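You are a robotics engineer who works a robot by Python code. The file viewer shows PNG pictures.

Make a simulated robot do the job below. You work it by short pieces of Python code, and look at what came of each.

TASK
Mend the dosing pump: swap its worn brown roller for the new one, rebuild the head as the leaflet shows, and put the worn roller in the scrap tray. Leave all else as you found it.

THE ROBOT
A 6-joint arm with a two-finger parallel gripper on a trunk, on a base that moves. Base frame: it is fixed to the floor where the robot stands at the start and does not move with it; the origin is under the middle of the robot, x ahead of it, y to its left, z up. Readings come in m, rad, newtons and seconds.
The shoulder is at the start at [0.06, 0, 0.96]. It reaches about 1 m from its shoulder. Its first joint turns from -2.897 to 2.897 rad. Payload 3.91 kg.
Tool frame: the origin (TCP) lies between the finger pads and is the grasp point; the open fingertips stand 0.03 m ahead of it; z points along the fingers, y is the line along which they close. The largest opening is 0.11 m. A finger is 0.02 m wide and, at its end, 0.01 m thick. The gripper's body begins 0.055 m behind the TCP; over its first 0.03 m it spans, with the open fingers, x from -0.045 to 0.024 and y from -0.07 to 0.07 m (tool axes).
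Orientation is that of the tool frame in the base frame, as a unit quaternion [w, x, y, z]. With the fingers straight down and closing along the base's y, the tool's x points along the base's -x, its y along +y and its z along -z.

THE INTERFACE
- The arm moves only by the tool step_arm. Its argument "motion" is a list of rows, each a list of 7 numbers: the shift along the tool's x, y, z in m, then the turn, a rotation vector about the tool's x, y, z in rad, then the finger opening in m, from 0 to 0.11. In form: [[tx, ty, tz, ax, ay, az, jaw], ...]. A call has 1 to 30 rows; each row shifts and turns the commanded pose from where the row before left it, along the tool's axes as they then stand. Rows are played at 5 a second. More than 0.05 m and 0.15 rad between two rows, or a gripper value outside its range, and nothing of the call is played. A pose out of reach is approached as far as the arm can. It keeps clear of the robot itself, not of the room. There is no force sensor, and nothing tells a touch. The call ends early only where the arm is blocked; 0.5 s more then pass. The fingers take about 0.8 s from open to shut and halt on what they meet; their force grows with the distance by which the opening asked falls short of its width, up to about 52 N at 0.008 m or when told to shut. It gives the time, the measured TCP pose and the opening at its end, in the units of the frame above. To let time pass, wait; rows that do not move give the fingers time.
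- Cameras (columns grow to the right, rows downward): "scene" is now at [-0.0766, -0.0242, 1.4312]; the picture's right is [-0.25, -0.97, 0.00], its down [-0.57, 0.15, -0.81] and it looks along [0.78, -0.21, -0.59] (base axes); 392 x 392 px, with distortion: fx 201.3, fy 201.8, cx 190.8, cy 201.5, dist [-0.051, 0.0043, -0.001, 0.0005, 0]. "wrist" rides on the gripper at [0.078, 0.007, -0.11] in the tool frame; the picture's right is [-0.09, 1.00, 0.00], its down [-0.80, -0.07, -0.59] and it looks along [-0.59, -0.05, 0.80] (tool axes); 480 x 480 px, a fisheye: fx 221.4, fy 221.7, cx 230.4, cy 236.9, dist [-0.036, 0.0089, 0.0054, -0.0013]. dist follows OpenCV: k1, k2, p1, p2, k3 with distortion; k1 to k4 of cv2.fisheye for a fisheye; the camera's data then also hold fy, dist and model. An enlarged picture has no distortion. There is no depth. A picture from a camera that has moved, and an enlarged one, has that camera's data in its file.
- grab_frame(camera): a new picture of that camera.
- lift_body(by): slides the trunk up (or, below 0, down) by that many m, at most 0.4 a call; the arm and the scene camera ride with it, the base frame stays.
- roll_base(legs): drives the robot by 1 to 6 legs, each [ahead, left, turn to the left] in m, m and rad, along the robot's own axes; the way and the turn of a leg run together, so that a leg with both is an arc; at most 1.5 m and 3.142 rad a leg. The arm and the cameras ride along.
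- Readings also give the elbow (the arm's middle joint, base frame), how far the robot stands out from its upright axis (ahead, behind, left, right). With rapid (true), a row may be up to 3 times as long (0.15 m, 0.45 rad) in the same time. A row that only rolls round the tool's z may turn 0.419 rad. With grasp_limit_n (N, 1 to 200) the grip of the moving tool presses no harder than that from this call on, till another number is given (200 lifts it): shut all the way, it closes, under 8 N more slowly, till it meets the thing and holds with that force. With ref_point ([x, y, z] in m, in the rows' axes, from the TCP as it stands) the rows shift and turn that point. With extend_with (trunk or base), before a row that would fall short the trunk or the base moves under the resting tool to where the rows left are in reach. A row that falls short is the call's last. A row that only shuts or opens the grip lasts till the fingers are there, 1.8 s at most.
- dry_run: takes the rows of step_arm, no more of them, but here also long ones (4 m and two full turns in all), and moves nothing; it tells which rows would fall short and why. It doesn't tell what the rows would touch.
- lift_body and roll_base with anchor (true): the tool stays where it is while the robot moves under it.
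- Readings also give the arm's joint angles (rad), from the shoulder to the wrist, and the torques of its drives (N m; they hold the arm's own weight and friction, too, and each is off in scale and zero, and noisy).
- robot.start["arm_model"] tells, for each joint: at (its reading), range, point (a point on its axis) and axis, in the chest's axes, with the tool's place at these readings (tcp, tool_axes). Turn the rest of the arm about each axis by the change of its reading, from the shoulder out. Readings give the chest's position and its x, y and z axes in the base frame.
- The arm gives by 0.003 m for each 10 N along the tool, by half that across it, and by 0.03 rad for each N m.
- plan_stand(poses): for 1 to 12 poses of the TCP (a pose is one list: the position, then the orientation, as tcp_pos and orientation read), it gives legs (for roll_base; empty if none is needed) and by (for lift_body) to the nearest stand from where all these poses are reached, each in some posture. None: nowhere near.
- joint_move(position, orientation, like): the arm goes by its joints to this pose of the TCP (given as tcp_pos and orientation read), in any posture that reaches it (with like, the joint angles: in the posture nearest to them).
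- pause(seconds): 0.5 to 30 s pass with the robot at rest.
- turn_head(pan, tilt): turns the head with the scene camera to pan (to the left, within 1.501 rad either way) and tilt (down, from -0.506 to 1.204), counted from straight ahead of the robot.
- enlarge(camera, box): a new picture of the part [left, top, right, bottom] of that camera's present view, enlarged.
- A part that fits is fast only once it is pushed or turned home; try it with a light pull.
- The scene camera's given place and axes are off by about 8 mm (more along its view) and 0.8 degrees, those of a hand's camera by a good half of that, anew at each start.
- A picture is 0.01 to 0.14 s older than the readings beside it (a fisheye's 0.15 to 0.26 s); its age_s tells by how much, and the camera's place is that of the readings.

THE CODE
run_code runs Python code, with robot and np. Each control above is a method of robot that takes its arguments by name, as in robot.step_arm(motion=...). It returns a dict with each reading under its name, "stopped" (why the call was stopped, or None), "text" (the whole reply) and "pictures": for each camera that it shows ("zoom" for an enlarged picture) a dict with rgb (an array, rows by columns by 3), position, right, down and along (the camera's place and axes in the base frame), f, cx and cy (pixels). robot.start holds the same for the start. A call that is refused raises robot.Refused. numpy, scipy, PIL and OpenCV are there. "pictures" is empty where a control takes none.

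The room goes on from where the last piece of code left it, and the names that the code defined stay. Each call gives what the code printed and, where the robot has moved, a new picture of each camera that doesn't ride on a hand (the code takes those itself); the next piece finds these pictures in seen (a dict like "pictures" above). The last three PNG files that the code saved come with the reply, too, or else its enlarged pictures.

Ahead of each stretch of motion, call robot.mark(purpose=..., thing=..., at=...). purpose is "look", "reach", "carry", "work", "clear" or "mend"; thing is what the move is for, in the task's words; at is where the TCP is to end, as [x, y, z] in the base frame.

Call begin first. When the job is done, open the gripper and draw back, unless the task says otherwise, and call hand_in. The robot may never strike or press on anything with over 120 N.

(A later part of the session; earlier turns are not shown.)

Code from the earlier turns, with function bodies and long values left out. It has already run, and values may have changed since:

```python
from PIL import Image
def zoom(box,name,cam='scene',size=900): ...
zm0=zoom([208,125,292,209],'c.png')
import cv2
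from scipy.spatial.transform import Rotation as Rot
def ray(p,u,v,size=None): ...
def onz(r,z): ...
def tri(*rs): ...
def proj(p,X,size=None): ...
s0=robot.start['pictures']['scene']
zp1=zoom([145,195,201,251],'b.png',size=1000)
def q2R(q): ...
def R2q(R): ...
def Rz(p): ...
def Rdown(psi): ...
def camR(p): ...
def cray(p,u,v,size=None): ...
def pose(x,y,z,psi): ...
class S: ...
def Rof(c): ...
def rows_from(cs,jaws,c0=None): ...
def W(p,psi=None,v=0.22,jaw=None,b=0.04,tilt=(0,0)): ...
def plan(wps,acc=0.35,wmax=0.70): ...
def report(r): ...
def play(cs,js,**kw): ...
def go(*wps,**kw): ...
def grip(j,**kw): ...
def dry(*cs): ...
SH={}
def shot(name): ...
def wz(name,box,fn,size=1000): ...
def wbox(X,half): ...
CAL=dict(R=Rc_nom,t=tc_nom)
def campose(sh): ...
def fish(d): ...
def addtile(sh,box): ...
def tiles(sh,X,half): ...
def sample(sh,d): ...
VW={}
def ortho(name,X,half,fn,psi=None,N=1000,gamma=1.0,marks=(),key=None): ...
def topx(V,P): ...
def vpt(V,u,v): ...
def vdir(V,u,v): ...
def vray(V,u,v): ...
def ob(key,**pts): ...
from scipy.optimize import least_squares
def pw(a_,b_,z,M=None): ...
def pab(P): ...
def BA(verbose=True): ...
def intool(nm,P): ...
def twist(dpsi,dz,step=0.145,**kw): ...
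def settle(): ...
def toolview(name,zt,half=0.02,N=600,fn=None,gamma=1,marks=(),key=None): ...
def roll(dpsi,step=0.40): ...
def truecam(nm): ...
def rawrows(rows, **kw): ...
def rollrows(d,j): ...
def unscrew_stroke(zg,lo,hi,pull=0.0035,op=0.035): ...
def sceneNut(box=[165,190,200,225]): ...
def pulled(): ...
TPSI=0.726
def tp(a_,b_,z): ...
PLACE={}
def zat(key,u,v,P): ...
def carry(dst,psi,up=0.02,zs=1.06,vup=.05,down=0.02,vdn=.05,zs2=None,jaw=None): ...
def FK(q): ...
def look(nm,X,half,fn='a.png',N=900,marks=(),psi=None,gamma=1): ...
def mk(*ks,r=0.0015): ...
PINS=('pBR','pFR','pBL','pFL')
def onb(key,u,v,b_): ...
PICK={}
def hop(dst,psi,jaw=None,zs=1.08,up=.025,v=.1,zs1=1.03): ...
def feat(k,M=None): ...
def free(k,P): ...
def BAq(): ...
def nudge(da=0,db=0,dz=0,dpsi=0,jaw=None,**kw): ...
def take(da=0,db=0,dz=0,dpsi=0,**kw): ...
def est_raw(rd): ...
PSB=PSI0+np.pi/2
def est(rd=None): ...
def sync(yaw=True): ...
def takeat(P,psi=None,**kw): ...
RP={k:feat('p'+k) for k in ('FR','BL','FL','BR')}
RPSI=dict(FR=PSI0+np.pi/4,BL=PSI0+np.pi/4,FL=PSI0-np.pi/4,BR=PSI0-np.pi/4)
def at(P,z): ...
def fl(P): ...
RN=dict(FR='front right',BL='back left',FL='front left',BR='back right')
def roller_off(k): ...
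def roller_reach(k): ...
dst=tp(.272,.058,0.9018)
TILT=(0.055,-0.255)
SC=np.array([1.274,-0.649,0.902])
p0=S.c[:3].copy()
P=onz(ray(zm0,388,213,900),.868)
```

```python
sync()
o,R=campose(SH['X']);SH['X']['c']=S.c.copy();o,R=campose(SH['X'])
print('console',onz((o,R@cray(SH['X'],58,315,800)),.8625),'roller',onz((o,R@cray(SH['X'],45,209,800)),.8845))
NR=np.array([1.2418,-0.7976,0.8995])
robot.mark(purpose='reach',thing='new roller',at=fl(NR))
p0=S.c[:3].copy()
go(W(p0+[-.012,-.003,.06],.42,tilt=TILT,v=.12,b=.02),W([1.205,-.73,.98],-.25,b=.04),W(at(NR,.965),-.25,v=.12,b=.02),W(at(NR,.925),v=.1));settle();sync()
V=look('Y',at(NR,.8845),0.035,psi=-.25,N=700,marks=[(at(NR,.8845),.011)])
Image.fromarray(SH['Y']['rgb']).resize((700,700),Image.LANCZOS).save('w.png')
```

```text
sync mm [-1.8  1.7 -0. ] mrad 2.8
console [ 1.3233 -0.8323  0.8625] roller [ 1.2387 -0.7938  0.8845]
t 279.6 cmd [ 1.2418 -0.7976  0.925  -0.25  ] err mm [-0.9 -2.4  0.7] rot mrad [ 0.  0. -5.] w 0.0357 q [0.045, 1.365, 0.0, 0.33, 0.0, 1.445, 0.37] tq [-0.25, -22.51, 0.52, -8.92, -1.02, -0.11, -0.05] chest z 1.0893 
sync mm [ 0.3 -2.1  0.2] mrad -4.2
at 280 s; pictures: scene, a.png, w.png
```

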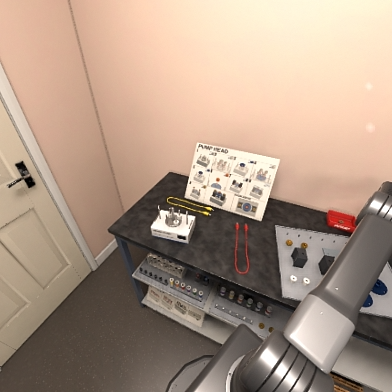

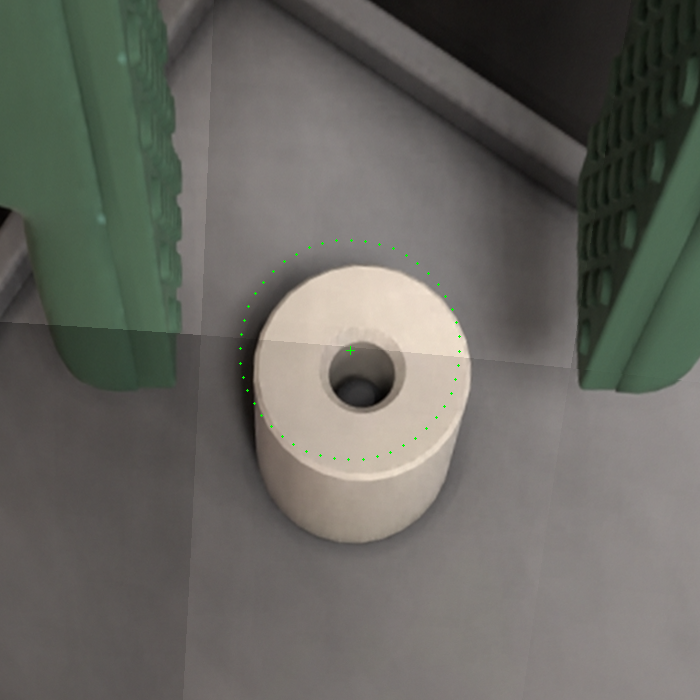

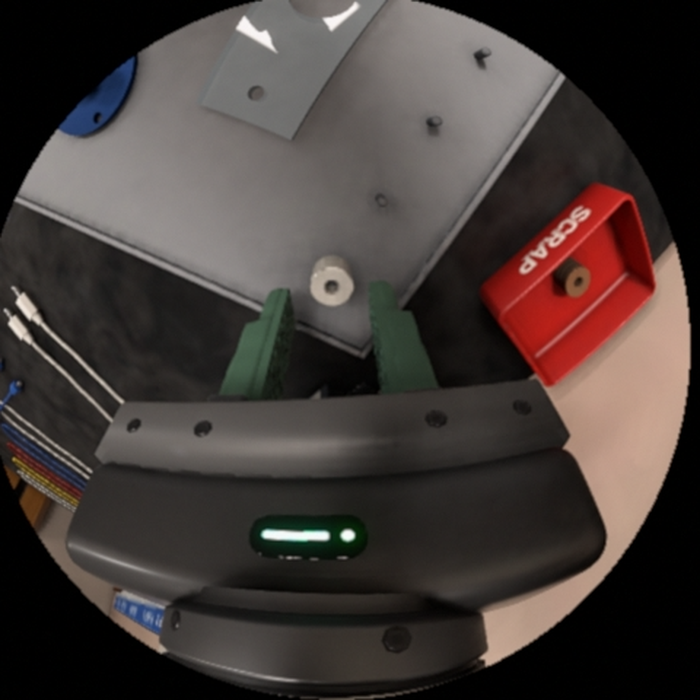

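```python
P=onz(vray(VW['Y'],362,373),.883);print(P)
go(W(at(P,.899),-.25,v=.07));sync()
takeat(at(P,.899),-.25,grasp_limit_n=20);print('grip est',est()[0]-at(P,.899))
robot.mark(purpose='carry',thing='new roller',at=fl(at(RP['FL'],.9635)))
p0=S.c[:3].copy()
go(W(p0+[0,0,.016],v=.05,b=.003),W(at(p0,.97),v=.14,b=.03),W([1.12,-.74,1.06],b=.1),W(at(RP['FL'],1.085),RPSI['FL'],b=.035),W(at(RP['FL'],1.018),v=.1));settle();sync()
def inhand(nm,zt,rad,half=.022,N=600,fn='b.png',extra=()):
    c=SH[nm]['c'];tiles(SH[nm],c[:3]-[0,0,zt],half*1.1)
    return toolview(nm,zt,half=half,N=N,fn=fn,marks=[(c[:3]-[0,0,zt],rad)]+list(extra))
V=look('Z',pw(-.015,-.01,.977),0.055,N=800,marks=mk(*PINS,'studL')+[(pw(0,0,1.0018),.004)]+[(at(RP['FL'],z),.003) for z in(.93,.95)])
V=inhand('Z',.016,.011)
```

```text
[ 1.24   -0.7985  0.883 ]
t 281.2 cmd [ 1.24   -0.7985  0.899  -0.25  ] err mm [-0.8  0.4 -1.5] rot mrad [ 0.  0. -5.] w 0.0357 q [0.042, 1.391, 0.0, 0.351, 0.0, 1.398, 0.372] tq [-0.37, -22.57, 0.65, -9.09, -0.95, -0.05, -0.04] chest z 1.0893 
sync mm [ 0.6  0.5 -1.6] mrad -4.2
t 282.7 cmd [ 1.24   -0.7985  0.899  -0.25  ] err mm [-1.9  2.3 -0.5] rot mrad [1. 6. 1.] w 0.0208 q [0.042, 1.388, 0.0, 0.354, 0.0, 1.403, 0.365] tq [-0.45, -22.53, 0.54, -8.74, -0.92, -0.01, -0.05] chest z 1.0893 
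grip est [-0.0006  0.0014 -0.0005]
t 289.8 cmd [ 0.5759 -0.215   1.018  -0.0966] err mm [-4.4  0.2  1.5] rot mrad [ 0.  0. -1.] w 0.0208 q [-1.356, 0.862, 0.0, 1.093, 0.0, 1.183, 1.614] tq [-0.13, -17.02, 0.48, -7.81, -0.87, -0.07, -0.06] chest z 1.0895 
sync mm [-4.  -0.3  1. ] mrad -0.9
at 290 s; pictures: scene, a.png, b.png
```

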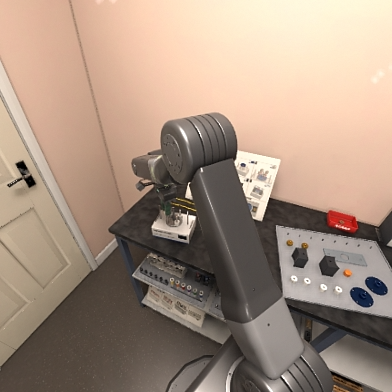

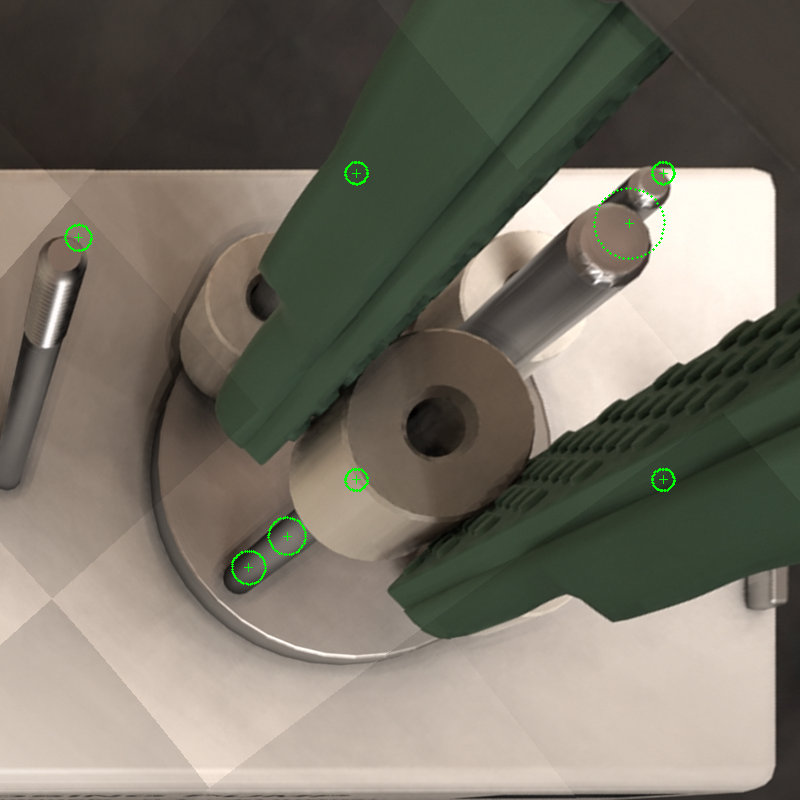

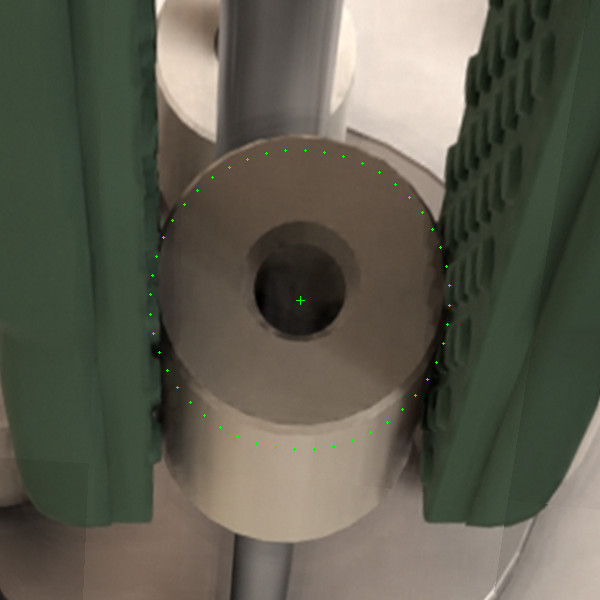

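```python
def fpt(k):
    if k=='shaft': return pw(0,0,1.0018)
    if k[:4]=='foot': return at(feat('p'+k[4:]),.929)
    if k[:5]=='sfoot': return at(feat('stud'+k[5:]),.9205)
    return feat(k)
def pnp(key,apply=True,**pts):
    V=VW[key];sh=SH[V['name']];c=sh['c'];ds={k:vdir(V,*uv) for k,uv in pts.items()}
    e=Rot.from_matrix(q2R(sh['rd']['orientation'])@Rof(c).T).as_rotvec()
    def res(x):
        Rt=Rot.from_rotvec(x[3:]).as_matrix()@Rof(c);o=c[:3]+x[:3]+Rt@CAL['t'];Rc=Rt@CAL['R']
        return np.concatenate([x[:3]/[.002,.002,.001],(x[3:]-e*[.6,.6,1])/.002]+[np.cross(fpt(k)-o,Rc@d)/.0002 for k,d in ds.items()])
    s=least_squares(res,np.zeros(6),x_scale=1e-3);x=s.x
    print('pnp',np.round(x*1000,1),'res mm',np.round(np.linalg.norm(s.fun[6:].reshape(-1,3),axis=1)*.2,2))
    S.tiltv=x[3:]*[1,1,0]
    if apply: S.c[:3]=c[:3]+x[:3];S.c[3]=c[3]+x[5]
    return x
x=pnp('Z',studL=(62,255),shaft=(612,234),pBR=(651,180),footFL=(241,578))
print(S.c,RP['FL'])
zn=robot.enlarge(camera='scene',box=[145,195,201,251])['pictures']['zoom']
g=lambda p,b:cv2.cvtColor(p['rgb'],cv2.COLOR_RGB2GRAY)[b[1]:b[3],b[0]:b[2]].astype('f4')
for nm,b in dict(pumpL=(35,215,135,305),pumpR=(215,255,335,350),cable=(300,70,390,125),edge=(0,335,110,390)).items():
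    print(nm,cv2.phaseCorrelate(g(zp1,b),g(zn,b),cv2.createHanningWindow((b[2]-b[0],b[3]-b[1]),cv2.CV_32F)))
Image.fromarray(np.dstack([zp1['rgb'][...,1],zn['rgb'][...,1],zn['rgb'][...,1]])).resize((784,784),Image.LANCZOS).save('c.png')
```

```text
pnp [ 2.2 -0.4  0.1  3.   1.6 -4. ] res mm [0.3  0.26 0.26 0.39]
[ 0.5742 -0.2157  1.0191 -0.1011  0.      0.    ] [ 0.5759 -0.215   0.9772]
pumpL ((1.9126831980591916, 0.18097922996338411), 0.9098245090908474)
pumpR ((2.681434279305911, 0.39358681529537876), 1.0289108585980205)
cable ((0.11161383580459727, -2.00817917709751), 0.26133076385215476)
edge ((1.9018799250548852, 0.17575084662493978), 0.7170498032040066)
at 290 s; pictures: c.png
```

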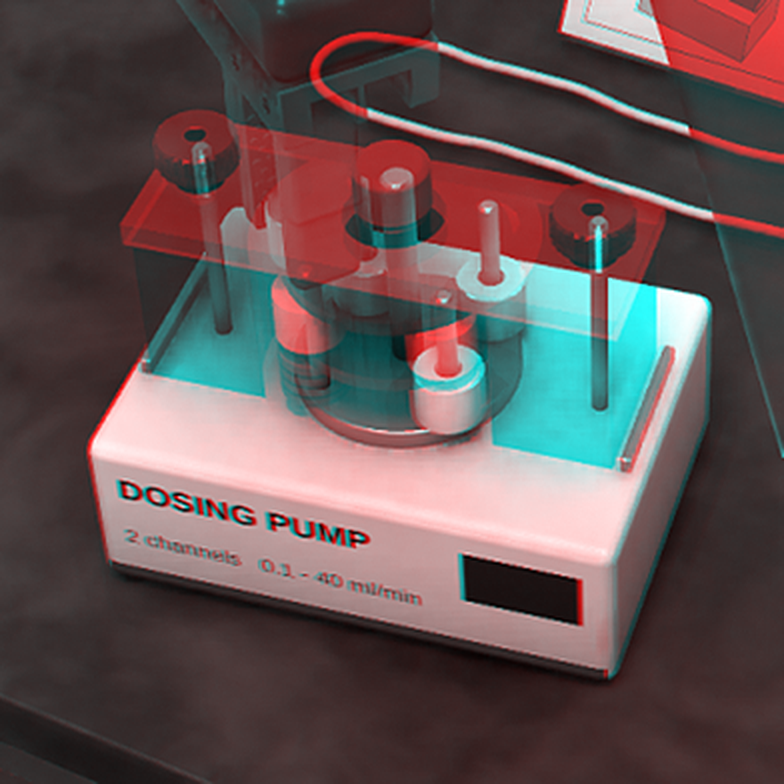

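```python
def offs(P,psi,fw,rt): return np.array(P)-fw*np.array([np.cos(psi),np.sin(psi),0])-rt*np.array([np.sin(psi),-np.cos(psi),0])
tg=offs(RP['FL'],RPSI['FL'],.0013,.0002);t0=pulled()
go(W(at(tg,1.015),RPSI['FL'],v=.02,b=.001),W(at(tg,1.002),v=.025));print(t0,pulled())
```

```text
t 291.7 cmd [ 0.5746 -0.2146  1.002  -0.0966] err mm [-1.2  1.   1. ] rot mrad [-4.  2.  7.] w 0.0204 q [-1.353, 0.887, 0.0, 1.096, 0.002, 1.161, 1.6] tq [0.42, -16.92, 0.57, -8.55, -1.36, -0.81, 0.02] chest z 1.0894 
-25.2 -25.470000000000002
at 292 s; pictures: scene
```

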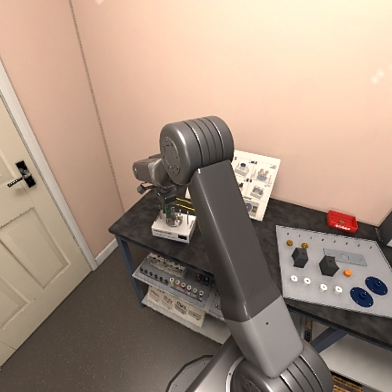

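```python
go(W(at(tg,.9615),v=.05));print(pulled())
grip(0.036);settle();sync()
V=look('a1',pw(-.015,-.015,.948),0.04,N=600,marks=mk('pFL')+[(at(RP['FL'],.947),.011)])
zq=zoom([156,196,191,231],'c.png',size=700)
```

```text
t 293.0 cmd [ 0.5746 -0.2146  0.9615 -0.0966] err mm [-1.   0.7  2.2] rot mrad [-4.  2.  7.] w 0.0204 q [-1.354, 0.941, 0.0, 1.124, 0.0, 1.08, 1.604] tq [-1.0, -17.55, 0.45, -8.57, -0.79, -0.9, 0.0] chest z 1.0895 
-26.12
t 294.0 cmd [ 0.5746 -0.2146  0.9615 -0.0966] err mm [-0.6  1.5  1.7] rot mrad [2. 2. 7.] w 0.0356 q [-1.354, 0.939, 0.0, 1.127, 0.002, 1.07, 1.602] tq [-0.61, -17.66, 0.52, -7.12, -0.79, -0.14, -0.02] chest z 1.0895 
sync mm [-0.8  1.1  0.9] mrad 7.1
at 295 s; pictures: scene, a.png, c.png
```

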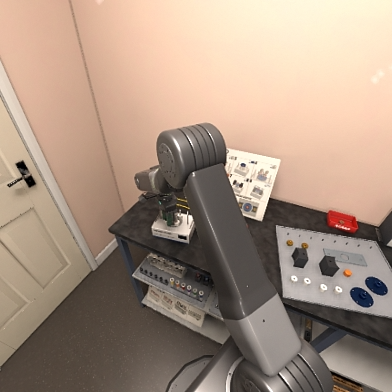

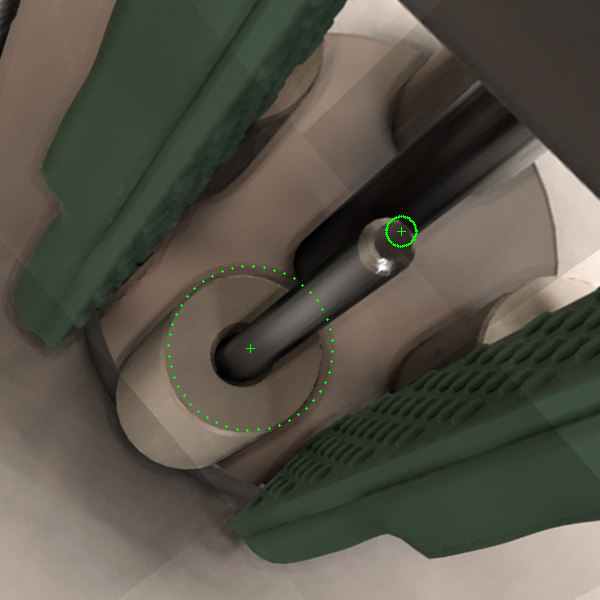

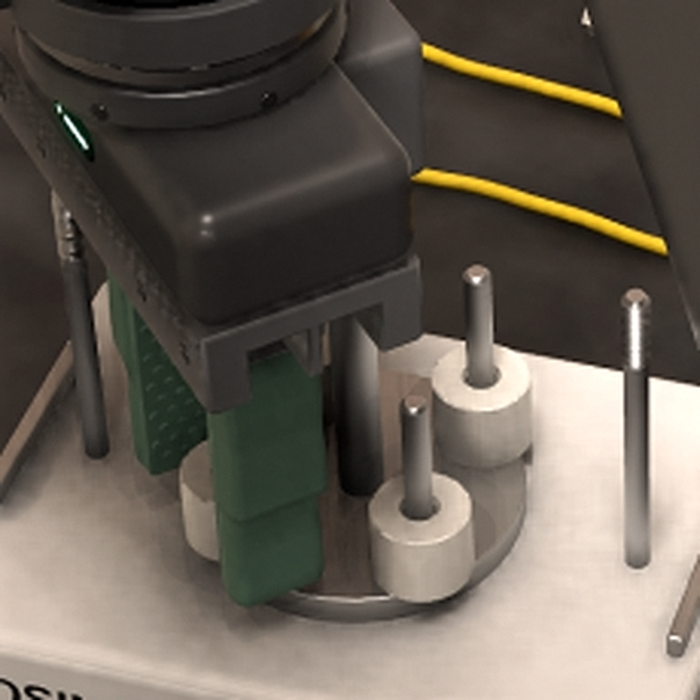

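```python
def fetch(P,psi,jaw=None,up=.08,zs=1.075,zs2=1.03,v=.1):
    p0=S.c[:3].copy();P=np.array(P,float)
    go(W(at(p0,max(1.04,p0[2]+.012)),v=.12,b=.003),W(at(p0,max(zs,p0[2]+.03)),b=.05,jaw=jaw),W(at(P,zs2),psi,b=.05),W(P,psi,v=v));settle();sync()
D=PLACE['discL'];print(D)
robot.mark(purpose='reach',thing='lower blue disc',at=fl(D[:3]))
fetch(at(D,.918),TPSI+np.pi/2)
V=look('b1',at(D,.8695),0.045,psi=TPSI,N=900,marks=[(at(D,.8825),.011),(at(D,.8695),.036)])
zq=zoom([156,196,191,231],'c.png',size=600)
```

```text
[ 0.9696 -0.8669  0.9001  2.2968]
t 301.4 cmd [ 0.9696 -0.8669  0.918   2.2968] err mm [ 1.6  3.5 -1.7] rot mrad [0. 0. 2.] w 0.0356 q [0.112, 0.822, 0.0, 1.566, -0.002, 0.75, -2.25] tq [-1.11, -14.57, 0.44, -5.39, -0.64, 0.11, 0.01] chest z 1.0892 
sync mm [ 1.7  3.5 -2.4] mrad 3.0
at 302 s; pictures: scene, a.png, c.png
```

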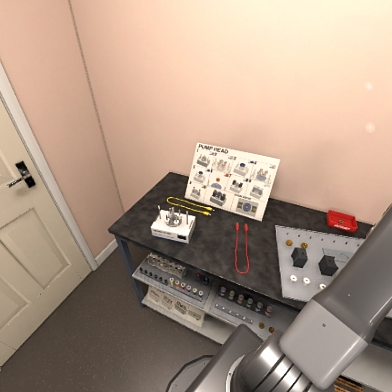

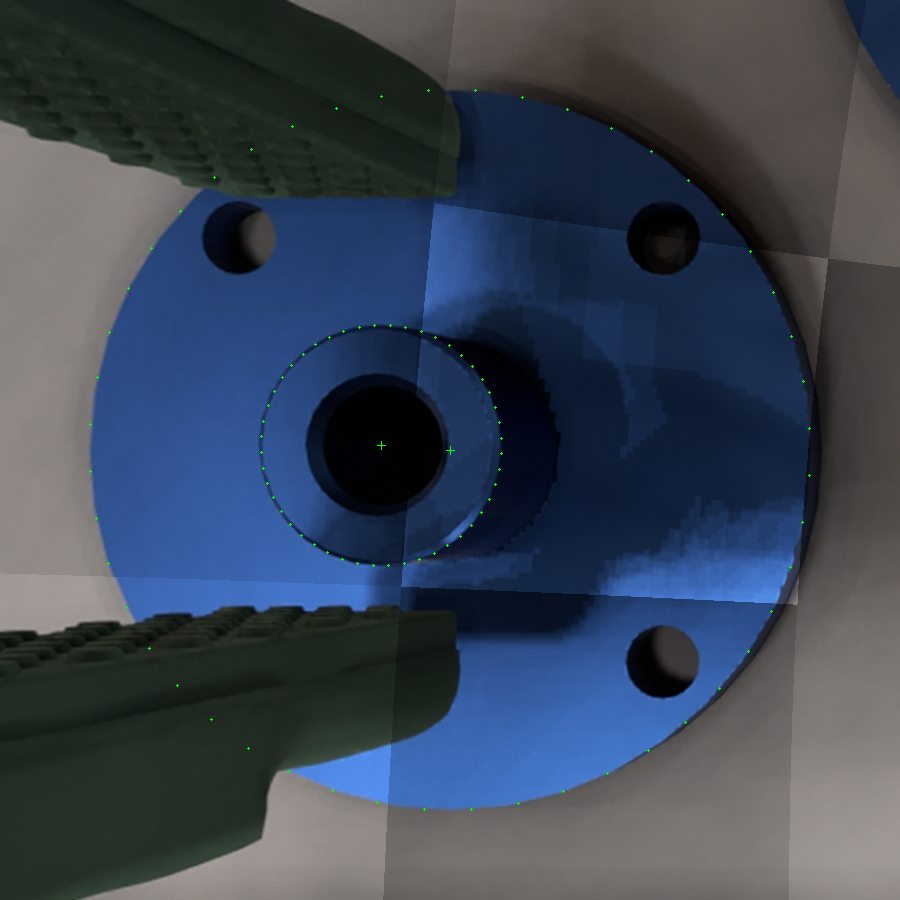

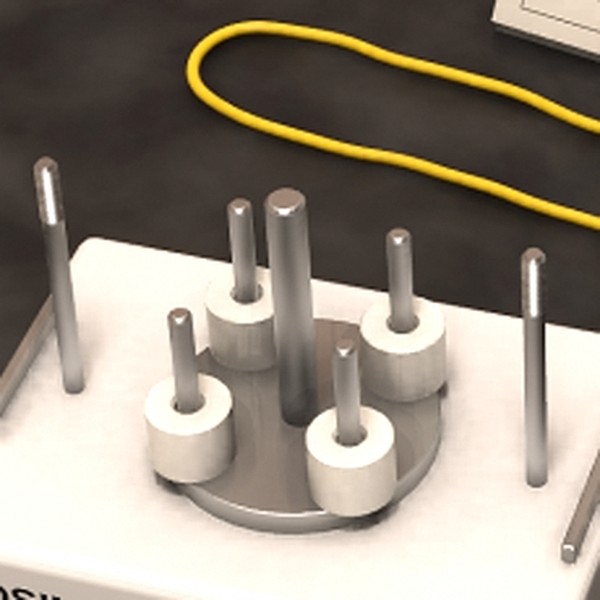

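```python
def pickup(P,psi,**kw):
    go(W(P,psi,v=.07));sync();takeat(P,psi,**kw);e=est()[0]-P;print('grip est',np.round(e*1000,1));return e
def bring(P,psi,up=.012,zs1=1.02,zs=1.09):
    p0=S.c[:3].copy()
    go(W(p0+[0,0,up],v=.08,b=.003),W(at(p0,zs1),b=.06),W(at(P,zs),psi,b=.035),W(P,psi,v=.1));settle();sync()
e=pickup(at(D,.9022),TPSI+np.pi/2,grasp_limit_n=25)
robot.mark(purpose='carry',thing='lower blue disc',at=fl(pw(0,0,.9845)))
bring(pw(0,0,1.047),PSB,zs1=1.04,zs=1.10)
V=look('b2',pw(.005,0,S.c[2]-.0327),0.065,N=1100,marks=mk('studR','studL')+[(S.c[:3]+pw(sa*.0212,sb*.0212,-.0327)-pw(0,0,0),.0036,(255,255,0)) for sa in(1,-1) for sb in(1,-1)]+[(fpt('sfootR'),.003)])
```

```text
t 302.6 cmd [ 0.9696 -0.8669  0.9022  2.2968] err mm [-2.3 -1.5 -0.2] rot mrad [1. 2. 2.] w 0.0356 q [0.12, 0.848, 0.0, 1.573, 0.0, 0.719, -2.258] tq [-0.37, -14.3, 0.52, -4.92, -0.68, -0.09, 0.0] chest z 1.0892 
sync mm [-1.3 -1.2 -1.1] mrad 3.0
t 303.8 cmd [ 0.9696 -0.8669  0.9022  2.2968] err mm [ 0.5 -0.1  1.9] rot mrad [ 1.  2. -5.] w 0.0197 q [0.119, 0.846, 0.0, 1.564, 0.0, 0.733, -2.251] tq [-0.93, -13.68, 0.37, -5.97, -0.64, -0.48, 0.02] chest z 1.0892 
grip est [ 1.  -0.2  1.4]
t 309.9 cmd [ 0.6056 -0.2178  1.047   2.2596] err mm [ 1.6 -0.7  5.8] rot mrad [ 1.  6. -5.] w 0.0197 q [-1.297, 0.834, 0.0, 1.047, 0.005, 1.258, -0.799] tq [-0.34, -16.53, 0.22, -8.74, -1.07, 0.07, 0.0] chest z 1.09 
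sync mm [ 2.7 -0.7  5.1] mrad -4.5
at 310 s; pictures: scene, a.png
```

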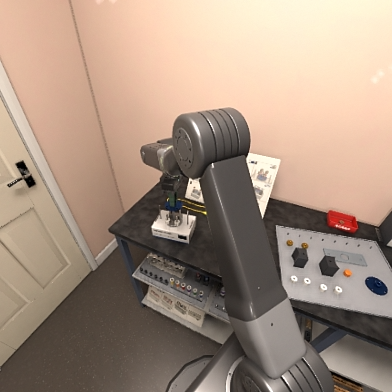

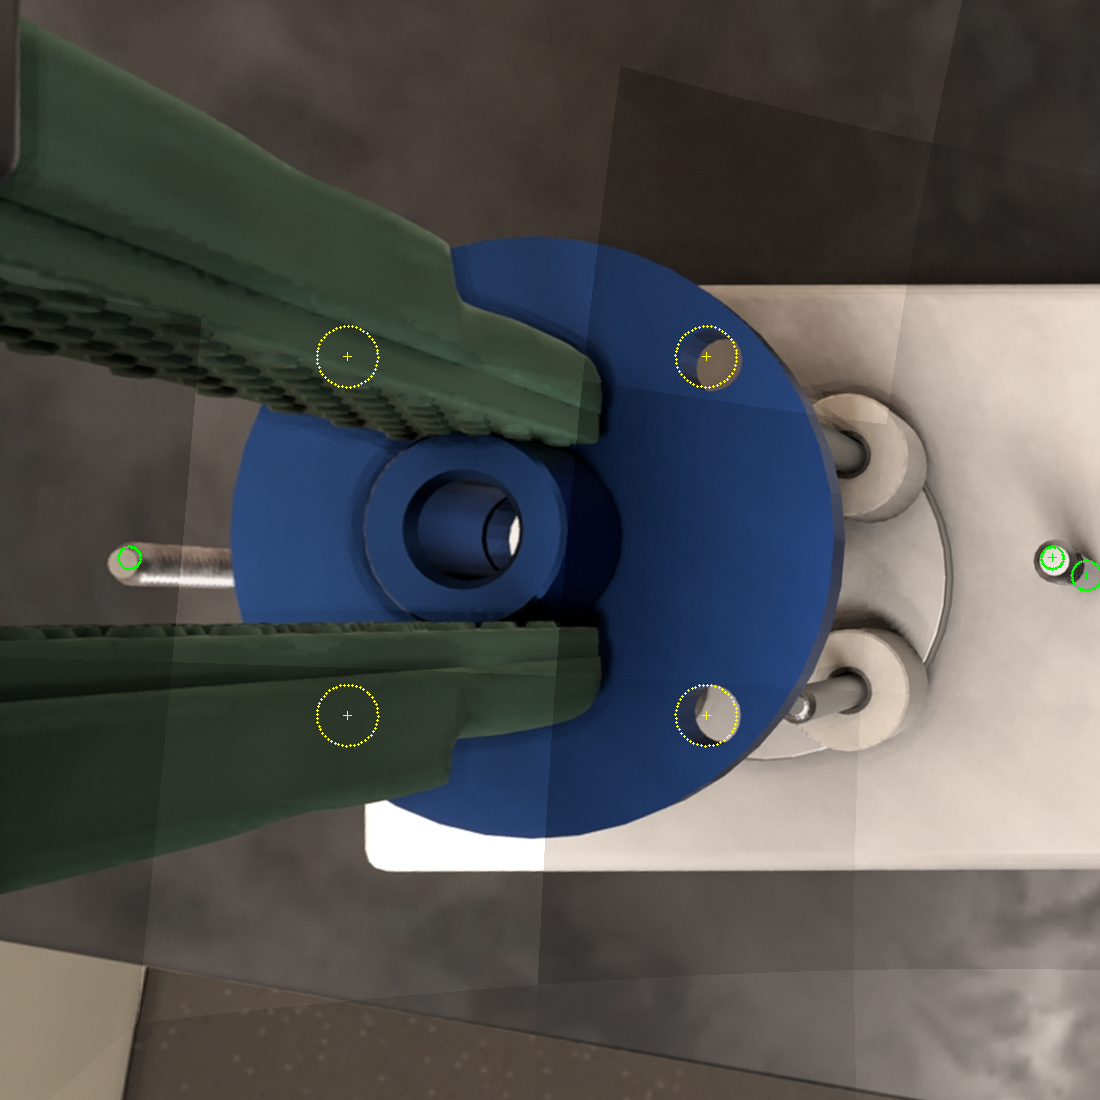

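```python
x=pnp('b2',studL=(126,563),studR=(1054,560),pFR=(801,706))
def lower(tg,psi,ztop,zs,lim=4.5,v=.035):
    t0=pulled()
    for i,z in enumerate(zs):
        if i==0: go(W(at(tg,ztop),psi,v=.04,b=.002),W(at(tg,z),v=v))
        else: go(W(at(tg,z),psi,v=v if i<len(zs)-1 else .05))
        d=pulled()-t0;ez=(est()[0][2]-z)*1000;print('   push',round(d,1),'dz',round(ez,1))
        if i<len(zs)-1 and d>lim and ez>1.8: print('CATCH');return False
    return True
tg=pw(.0002,.0001,0)
ok=lower(tg,PSB+.002,1.045,[1.031,1.008,.9852])
settle()
V=look('b3',pw(.012,0,.952),0.045,N=600,marks=mk(*PINS))
zq=zoom([156,196,191,231],'c.png',size=700)
```

```text
pnp [ 0.3  0.8 -1.1  0.6  3.6 -3. ] res mm [0.21 0.29 0.48]
t 311.7 cmd [ 0.6058 -0.2179  1.031   2.2616] err mm [-0.4  1.6  0.1] rot mrad [-0.  4.  2.] w 0.0197 q [-1.3, 0.857, 0.0, 1.066, 0.005, 1.216, -0.805] tq [0.03, -16.99, 0.09, -8.29, -0.96, -0.03, -0.01] chest z 1.09 
   push -0.0 dz -0.3
t 312.7 cmd [ 0.6058 -0.2179  1.008   2.2616] err mm [-1.6  0.2 -0.3] rot mrad [-3.  4.  2.] w 0.0197 q [-1.302, 0.883, 0.0, 1.089, 0.005, 1.169, -0.805] tq [-0.8, -17.49, 0.51, -8.16, -1.06, 0.01, 0.04] chest z 1.09 
   push -0.4 dz -0.6
t 313.6 cmd [ 0.6058 -0.2179  0.9852  2.2616] err mm [-0.3  0.9  1.5] rot mrad [-1.  3.  2.] w 0.0197 q [-1.3, 0.913, 0.0, 1.103, 0.005, 1.126, -0.805] tq [0.12, -16.4, 0.73, -7.57, -1.18, -0.17, 0.02] chest z 1.0901 
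   push 1.3 dz 0.5
at 314 s; pictures: scene, a.png, c.png
```

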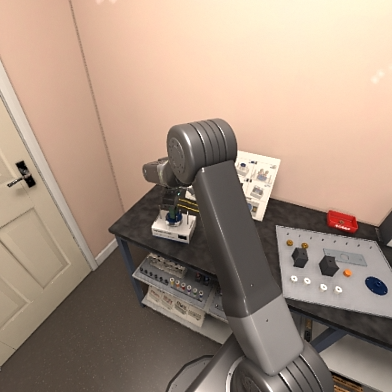

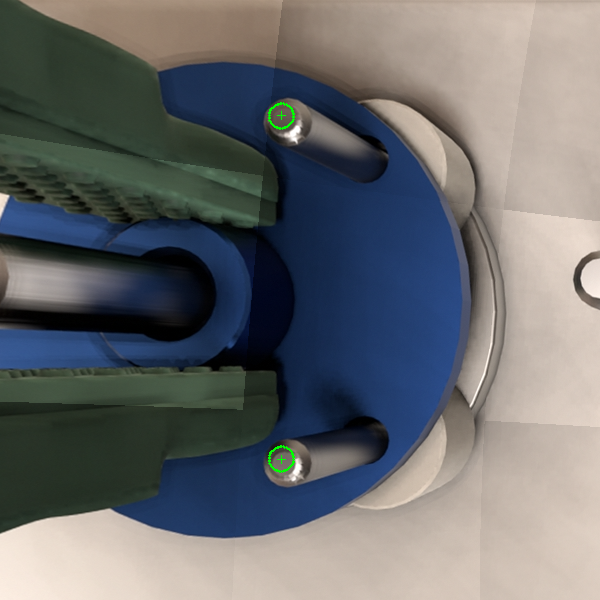

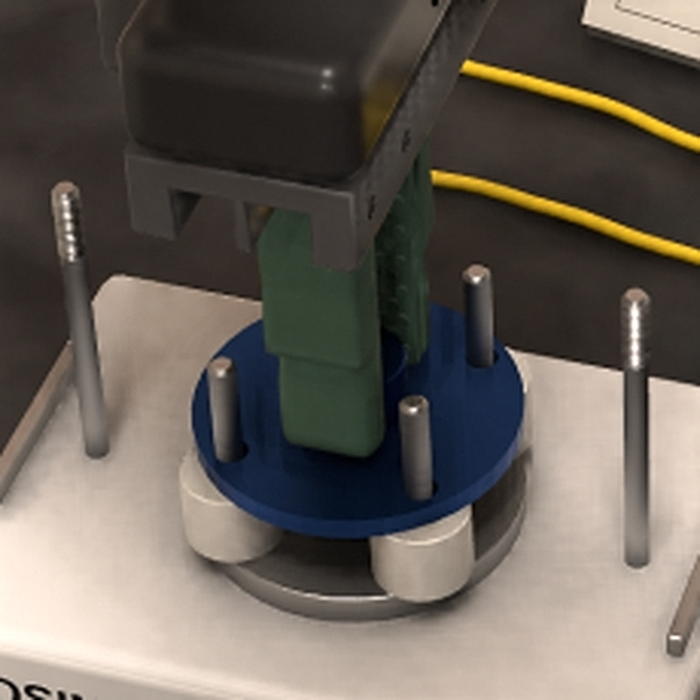

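```python
def roller_fetch(k):
    D=PLACE[k]
    robot.mark(purpose='reach',thing='upper roller, '+RN[k],at=fl(at(D,.899)))
    fetch(at(D,.912),RPSI[k],zs2=1.05)
    e=pickup(at(D,.899),RPSI[k],grasp_limit_n=20)
    assert 0.018<S.last['width']<0.0235
    robot.mark(purpose='carry',thing='upper roller, '+RN[k],at=fl(at(RP[k],.986)))
    bring(at(RP[k],1.021),RPSI[k],zs1=1.05,zs=1.09)
    nm='r'+k
    V=look(nm,pw(0,0,.977),0.07,N=900,fn=None,marks=mk(*PINS,'studL','studR')+[(pw(0,0,1.0018),.004)]);
    V=ortho(nm,pw(0,0,.977),0.075,'a.png',N=900,marks=mk(*PINS,'studL','studR')+[(pw(0,0,1.0018),.004)])
    inhand(nm,.0155+e[2],.011,half=.02,N=400);S.e=e
grip(0.036)
roller_fetch('BL')
```

```text
t 314.8 cmd [ 0.6058 -0.2179  0.9852  2.2616] err mm [ 0.8 -1.  -1.4] rot mrad [-1.  3.  2.] w 0.0359 q [-1.3, 0.915, 0.0, 1.105, 0.005, 1.122, -0.805] tq [-0.17, -17.59, 0.61, -7.46, -0.89, 0.0, 0.0] chest z 1.0899 
t 320.8 cmd [ 0.8567 -0.7158  0.912   1.4742] err mm [ 1.4  1.9 -3. ] rot mrad [ 3. -0.  3.] w 0.0359 q [-0.276, 0.714, 0.0, 1.871, 0.005, 0.557, -1.047] tq [-0.46, -11.95, 0.35, -3.28, -0.44, -0.09, -0.04] chest z 1.0897 
sync mm [ 1.8  1.3 -3.6] mrad 3.7
t 322.0 cmd [ 0.8567 -0.7158  0.899   1.4742] err mm [-2.2  0.6  1.4] rot mrad [ 3. -0.  3.] w 0.0359 q [-0.278, 0.735, 0.0, 1.88, 0.007, 0.527, -1.047] tq [-0.26, -11.55, 0.41, -2.82, -0.38, -0.01, -0.04] chest z 1.0897 
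sync mm [-1.4  0.5  0.4] mrad 3.7
t 323.5 cmd [ 0.8567 -0.7158  0.899   1.4742] err mm [-0.2 -0.8  2.6] rot mrad [ 2.  7. -5.] w 0.0198 q [-0.272, 0.737, 0.0, 1.873, 0.005, 0.536, -1.042] tq [-0.38, -12.29, 0.48, -2.98, -0.49, -0.08, -0.02] chest z 1.0897 
grip est [ 0.7 -1.1  1.1]
t 329.0 cmd [ 0.6084 -0.1882  1.021   1.4742] err mm [0.3 1.6 3. ] rot mrad [ 2.  4. -5.] w 0.0198 q [-1.3, 0.932, 0.0, 0.944, 0.005, 1.264, -0.01] tq [0.13, -18.23, 0.45, -8.17, -1.0, -0.11, -0.04] chest z 1.0894 
sync mm [1.3 0.8 2.6] mrad -4.8
at 330 s; pictures: scene, a.png, b.png
```

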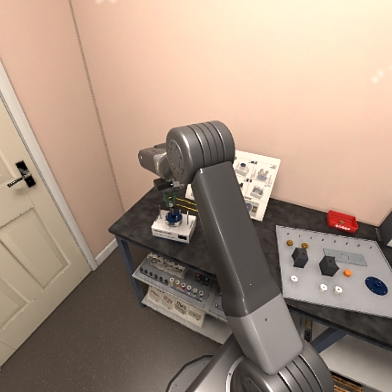

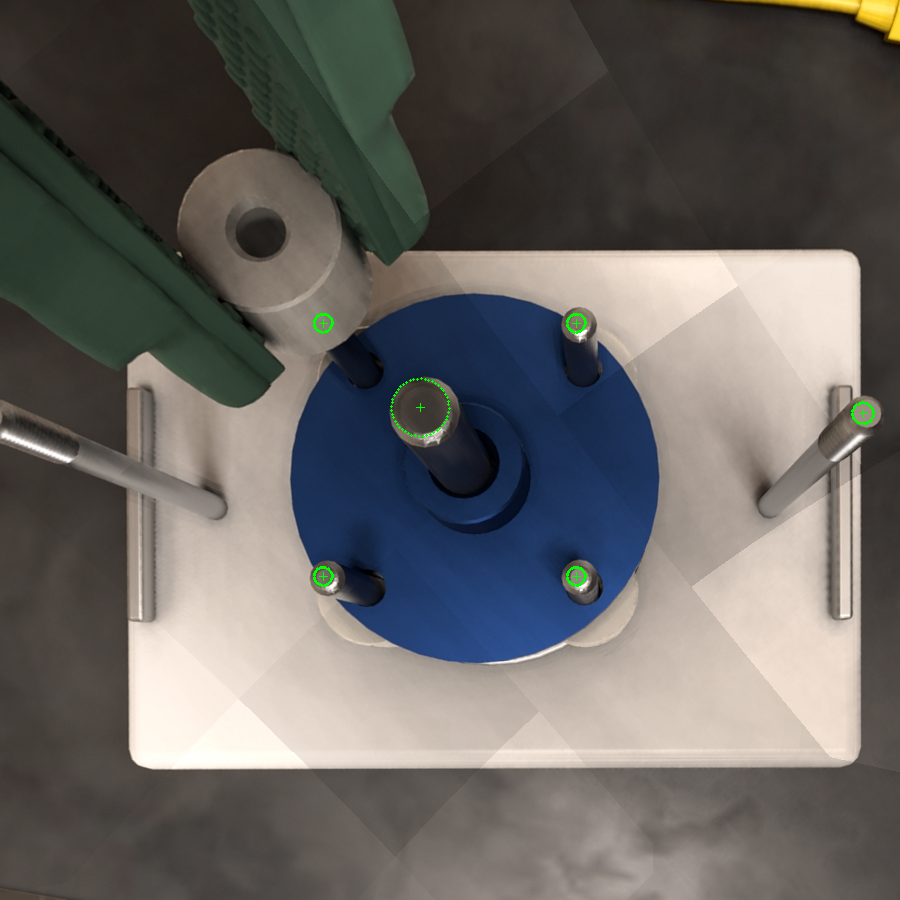

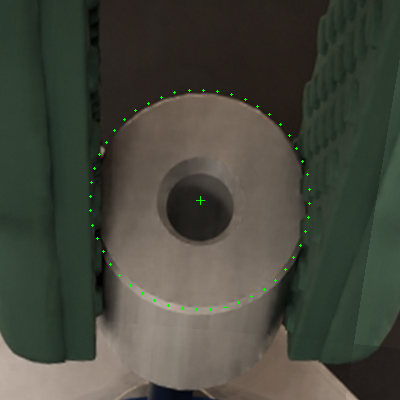

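```python
def roller_on(k,fw,rt):
    tg=offs(RP[k],RPSI[k],fw,rt);zb=.0335+S.e[2]
    ok=lower(tg,RPSI[k],.9772+zb+.004,[.9772+zb-.008,.9517+zb-.001])
    assert ok
    grip(0.036)
x=pnp('rBL',shaft=(421,407),pBR=(579,323),pFR=(578,576),pFL=(324,577),studR=(864,411))
roller_on('BL',0,0)
roller_fetch('FR')
```

```text
pnp [ 0.   0.1 -0.1  1.5  2.2 -2.4] res mm [0.08 0.29 0.02 0.14 0.18]
t 330.7 cmd [ 0.6084 -0.1882  1.0038  1.4742] err mm [-0.9  1.   0.6] rot mrad [2. 7. 5.] w 0.0198 q [-1.3, 0.949, 0.0, 0.969, 0.007, 1.222, -0.019] tq [1.66, -18.07, 0.35, -6.95, -1.39, 0.53, -0.04] chest z 1.0893 
   push 1.5 dz -0.1
t 331.7 cmd [ 0.6084 -0.1882  0.9853  1.4742] err mm [-1.9  0.9 -0.4] rot mrad [3. 6. 6.] w 0.0198 q [-1.302, 0.97, 0.0, 0.984, 0.005, 1.183, -0.017] tq [-0.01, -17.13, 0.18, -6.28, -0.95, 0.86, 0.0] chest z 1.0894 
   push 3.1 dz -0.5
t 332.3 cmd [ 0.6084 -0.1882  0.9853  1.4742] err mm [-1.4 -2.5 -1. ] rot mrad [0. 6. 6.] w 0.0357 q [-1.302, 0.97, 0.0, 0.99, 0.005, 1.18, -0.017] tq [-0.65, -17.73, 0.4, -8.22, -0.91, 0.12, 0.03] chest z 1.0894 
t 338.3 cmd [ 0.8263 -0.6839  0.912   1.4742] err mm [ 0.5 -1.5 -1.8] rot mrad [0. 0. 5.] w 0.0357 q [-0.382, 0.693, 0.0, 1.927, 0.0, 0.52, -0.935] tq [-0.92, -11.15, 0.5, -2.78, -0.49, 0.17, 0.02] chest z 1.0891 
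sync mm [ 2.2 -1.9 -3.1] mrad 5.2
t 339.5 cmd [ 0.8263 -0.6839  0.899   1.4742] err mm [1.  0.4 0.6] rot mrad [0. 0. 8.] w 0.0357 q [-0.389, 0.719, 0.0, 1.93, 0.0, 0.492, -0.93] tq [-0.44, -11.65, 0.6, -3.08, -0.34, 0.11, -0.01] chest z 1.0891 
sync mm [ 1.9  0.2 -0.5] mrad 8.0
t 341.1 cmd [ 0.8263 -0.6839  0.899   1.4742] err mm [-2.6  1.5  2. ] rot mrad [-1.  4. -4.] w 0.0198 q [-0.393, 0.714, 0.0, 1.934, 0.0, 0.497, -0.918] tq [0.09, -10.87, 0.39, -2.47, -0.34, 0.08, -0.05] chest z 1.0891 
grip est [-1.3  0.9  0.9]
t 346.2 cmd [ 0.6027 -0.2475  1.021   1.4742] err mm [-1.1  2.3  4.3] rot mrad [-3.  3. -4.] w 0.0198 q [-1.302, 0.81, 0.0, 1.178, 0.003, 1.155, -0.01] tq [-0.43, -15.78, 0.57, -8.14, -0.96, 0.07, -0.05] chest z 1.0899 
sync mm [0.1 2.3 3.4] mrad -3.3
at 347 s; pictures: scene, a.png, b.png
```

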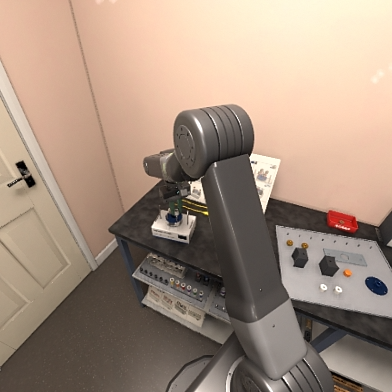

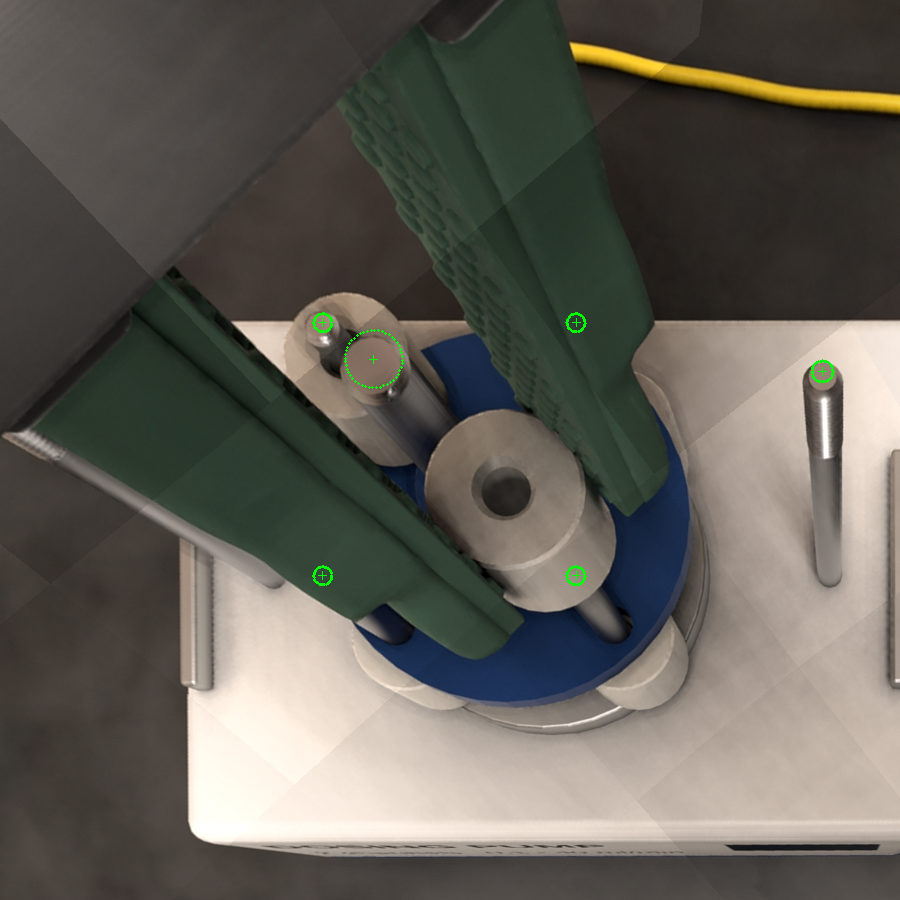

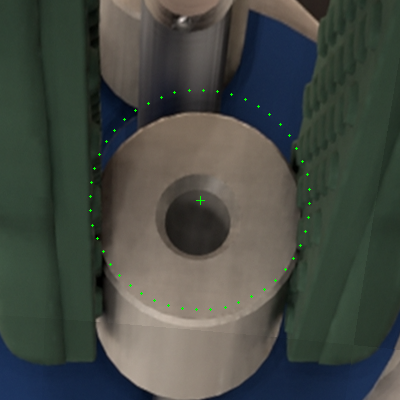

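```python
A_=toolview('rBL',.0166,half=.018,N=720,gamma=.7)['im'];B_=toolview('rFR',.0166,half=.018,N=720,gamma=.7)['im']
Image.fromarray(np.hstack([A_,B_])).save('b.png')
```

```text
at 347 s; pictures: b.png
```

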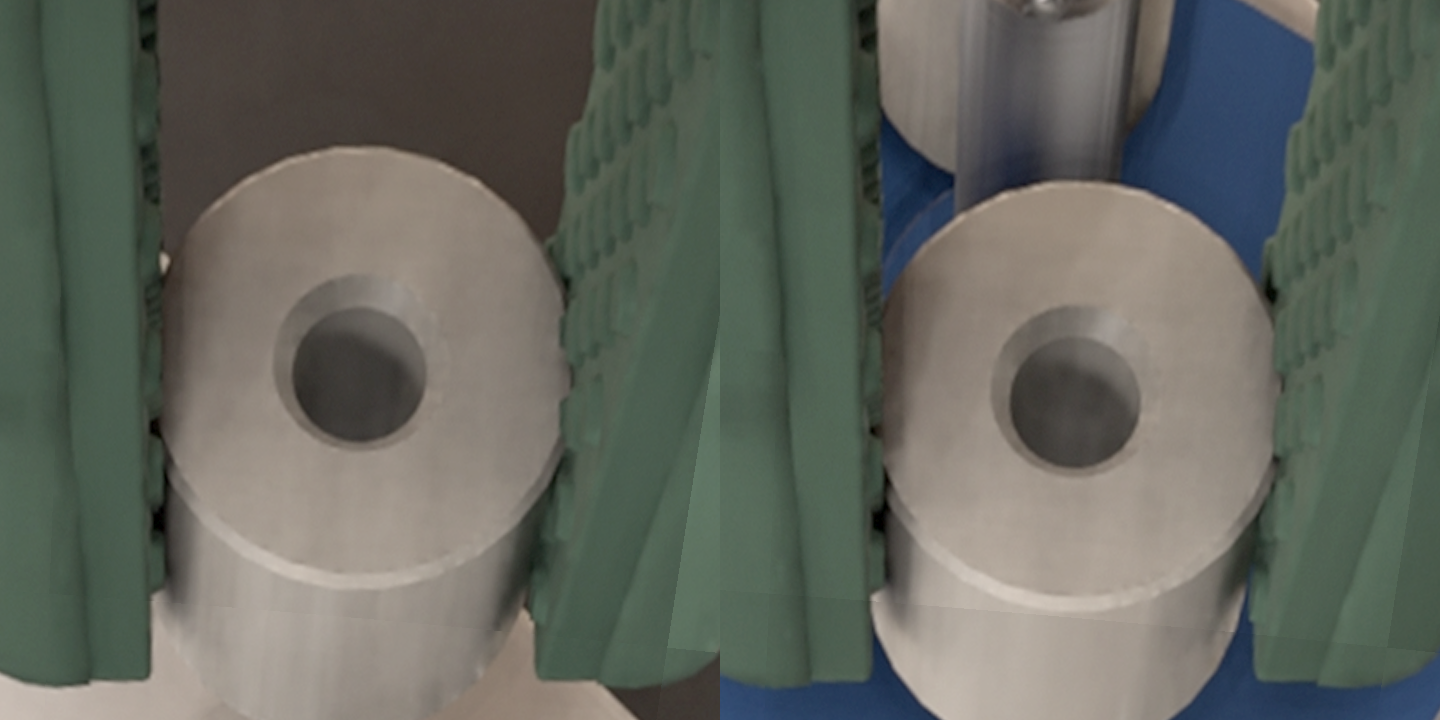

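```python
def held(far,near,cx,zt=.0166,s=.00005,c0=360,D0=.0211):
    k=D0/((near-far)*s);H=(zt-CAL['t'][2])*k
    fw=(CAL['t'][0]+(c0-(far+near)/2)*s)*k-CAL['t'][0]
    rt=((cx-c0)*s+CAL['t'][1])*k-CAL['t'][1]
    print('top zt %.4f fw %.4f rt %.4f'%(H+CAL['t'][2],fw,rt));return H+CAL['t'][2],fw,rt
held(146,575,360);zt,fw,rt=held(181,597,356)
_inhand=inhand
def inhand(nm,zt,rad,half=.022,N=600,fn='b.png',extra=()):
    c=SH[nm]['c'];tiles(SH[nm],c[:3]-[0,0,.0166],.022);return toolview(nm,.0166,half=.018,N=720,gamma=.7,fn=fn)
x=pnp('rFR',shaft=(375,360),pBL=(325,322),studR=(823,376))
S.e[2]=zt-.0155-.0003
roller_on('FR',fw,rt)
roller_fetch('BR')
```

```text
top zt 0.0146 fw -0.0012 rt -0.0001
top zt 0.0184 fw -0.0004 rt -0.0001
pnp [ 0.   0.1  0.4 -2.5  1.7  0.6] res mm [0.14 0.25 0.31]
t 348.1 cmd [ 0.6028 -0.2471  1.0053  1.4742] err mm [-1.6 -1.1 -0.6] rot mrad [-7.  5. -4.] w 0.0198 q [-1.3, 0.833, 0.0, 1.199, 0.003, 1.112, -0.01] tq [-0.11, -16.24, 0.56, -8.45, -1.51, -0.63, -0.01] chest z 1.0898 
   push -0.5 dz -1.2
t 349.1 cmd [ 0.6028 -0.2471  0.9868  1.4742] err mm [-0.9  0.3  2.2] rot mrad [-1.  1. -4.] w 0.0198 q [-1.3, 0.855, 0.0, 1.21, 0.002, 1.077, -0.01] tq [1.09, -13.41, 0.4, -7.57, -1.29, -1.12, -0.02] chest z 1.0897 
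   push 3.2 dz 1.4
t 349.9 cmd [ 0.6028 -0.2471  0.9868  1.4742] err mm [ 1.   2.6 -0.8] rot mrad [-4.  2. -4.] w 0.0359 q [-1.3, 0.86, 0.0, 1.21, 0.002, 1.073, -0.012] tq [-0.48, -16.6, 0.55, -7.13, -0.93, -0.06, 0.04] chest z 1.0889 
t 355.6 cmd [ 0.9171 -0.8018  0.912  -0.0966] err mm [-0.8 -1.4 -1.2] rot mrad [ 2. -2.  1.] w 0.0359 q [-0.03, 0.763, 0.0, 1.742, 0.003, 0.635, 0.283] tq [-0.67, -13.06, 0.31, -4.07, -0.59, -0.03, -0.04] chest z 1.089 
sync mm [ 0.7 -2.8 -1. ] mrad 1.1
t 356.9 cmd [ 0.9171 -0.8018  0.899  -0.0966] err mm [-2.1  1.   0. ] rot mrad [ 2. -0. -7.] w 0.0359 q [-0.037, 0.787, 0.0, 1.744, 0.003, 0.609, 0.298] tq [-0.01, -13.34, 0.44, -3.47, -0.51, 0.1, -0.01] chest z 1.089 
sync mm [-0.8  1.  -1. ] mrad -6.9
t 359.1 cmd [ 0.9171 -0.8018  0.899  -0.0966] err mm [-2.2  1.2  1.4] rot mrad [0. 2. 1.] w 0.0196 q [-0.035, 0.785, 0.0, 1.744, 0.002, 0.616, 0.288] tq [-0.92, -12.71, 0.48, -3.13, -0.48, 0.13, -0.01] chest z 1.089 
grip est [-1.3  0.5  0.1]
t 364.8 cmd [ 0.6352 -0.2207  1.021  -0.0966] err mm [-4.8  0.7  1.6] rot mrad [0. 2. 1.] w 0.0196 q [-1.26, 0.874, 0.0, 1.063, 0.003, 1.204, 1.513] tq [-0.22, -17.63, 0.28, -7.81, -0.85, -0.05, -0.03] chest z 1.0903 
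sync mm [-4.1  0.   1. ] mrad 1.1
at 365 s; pictures: scene, a.png, b.png
```

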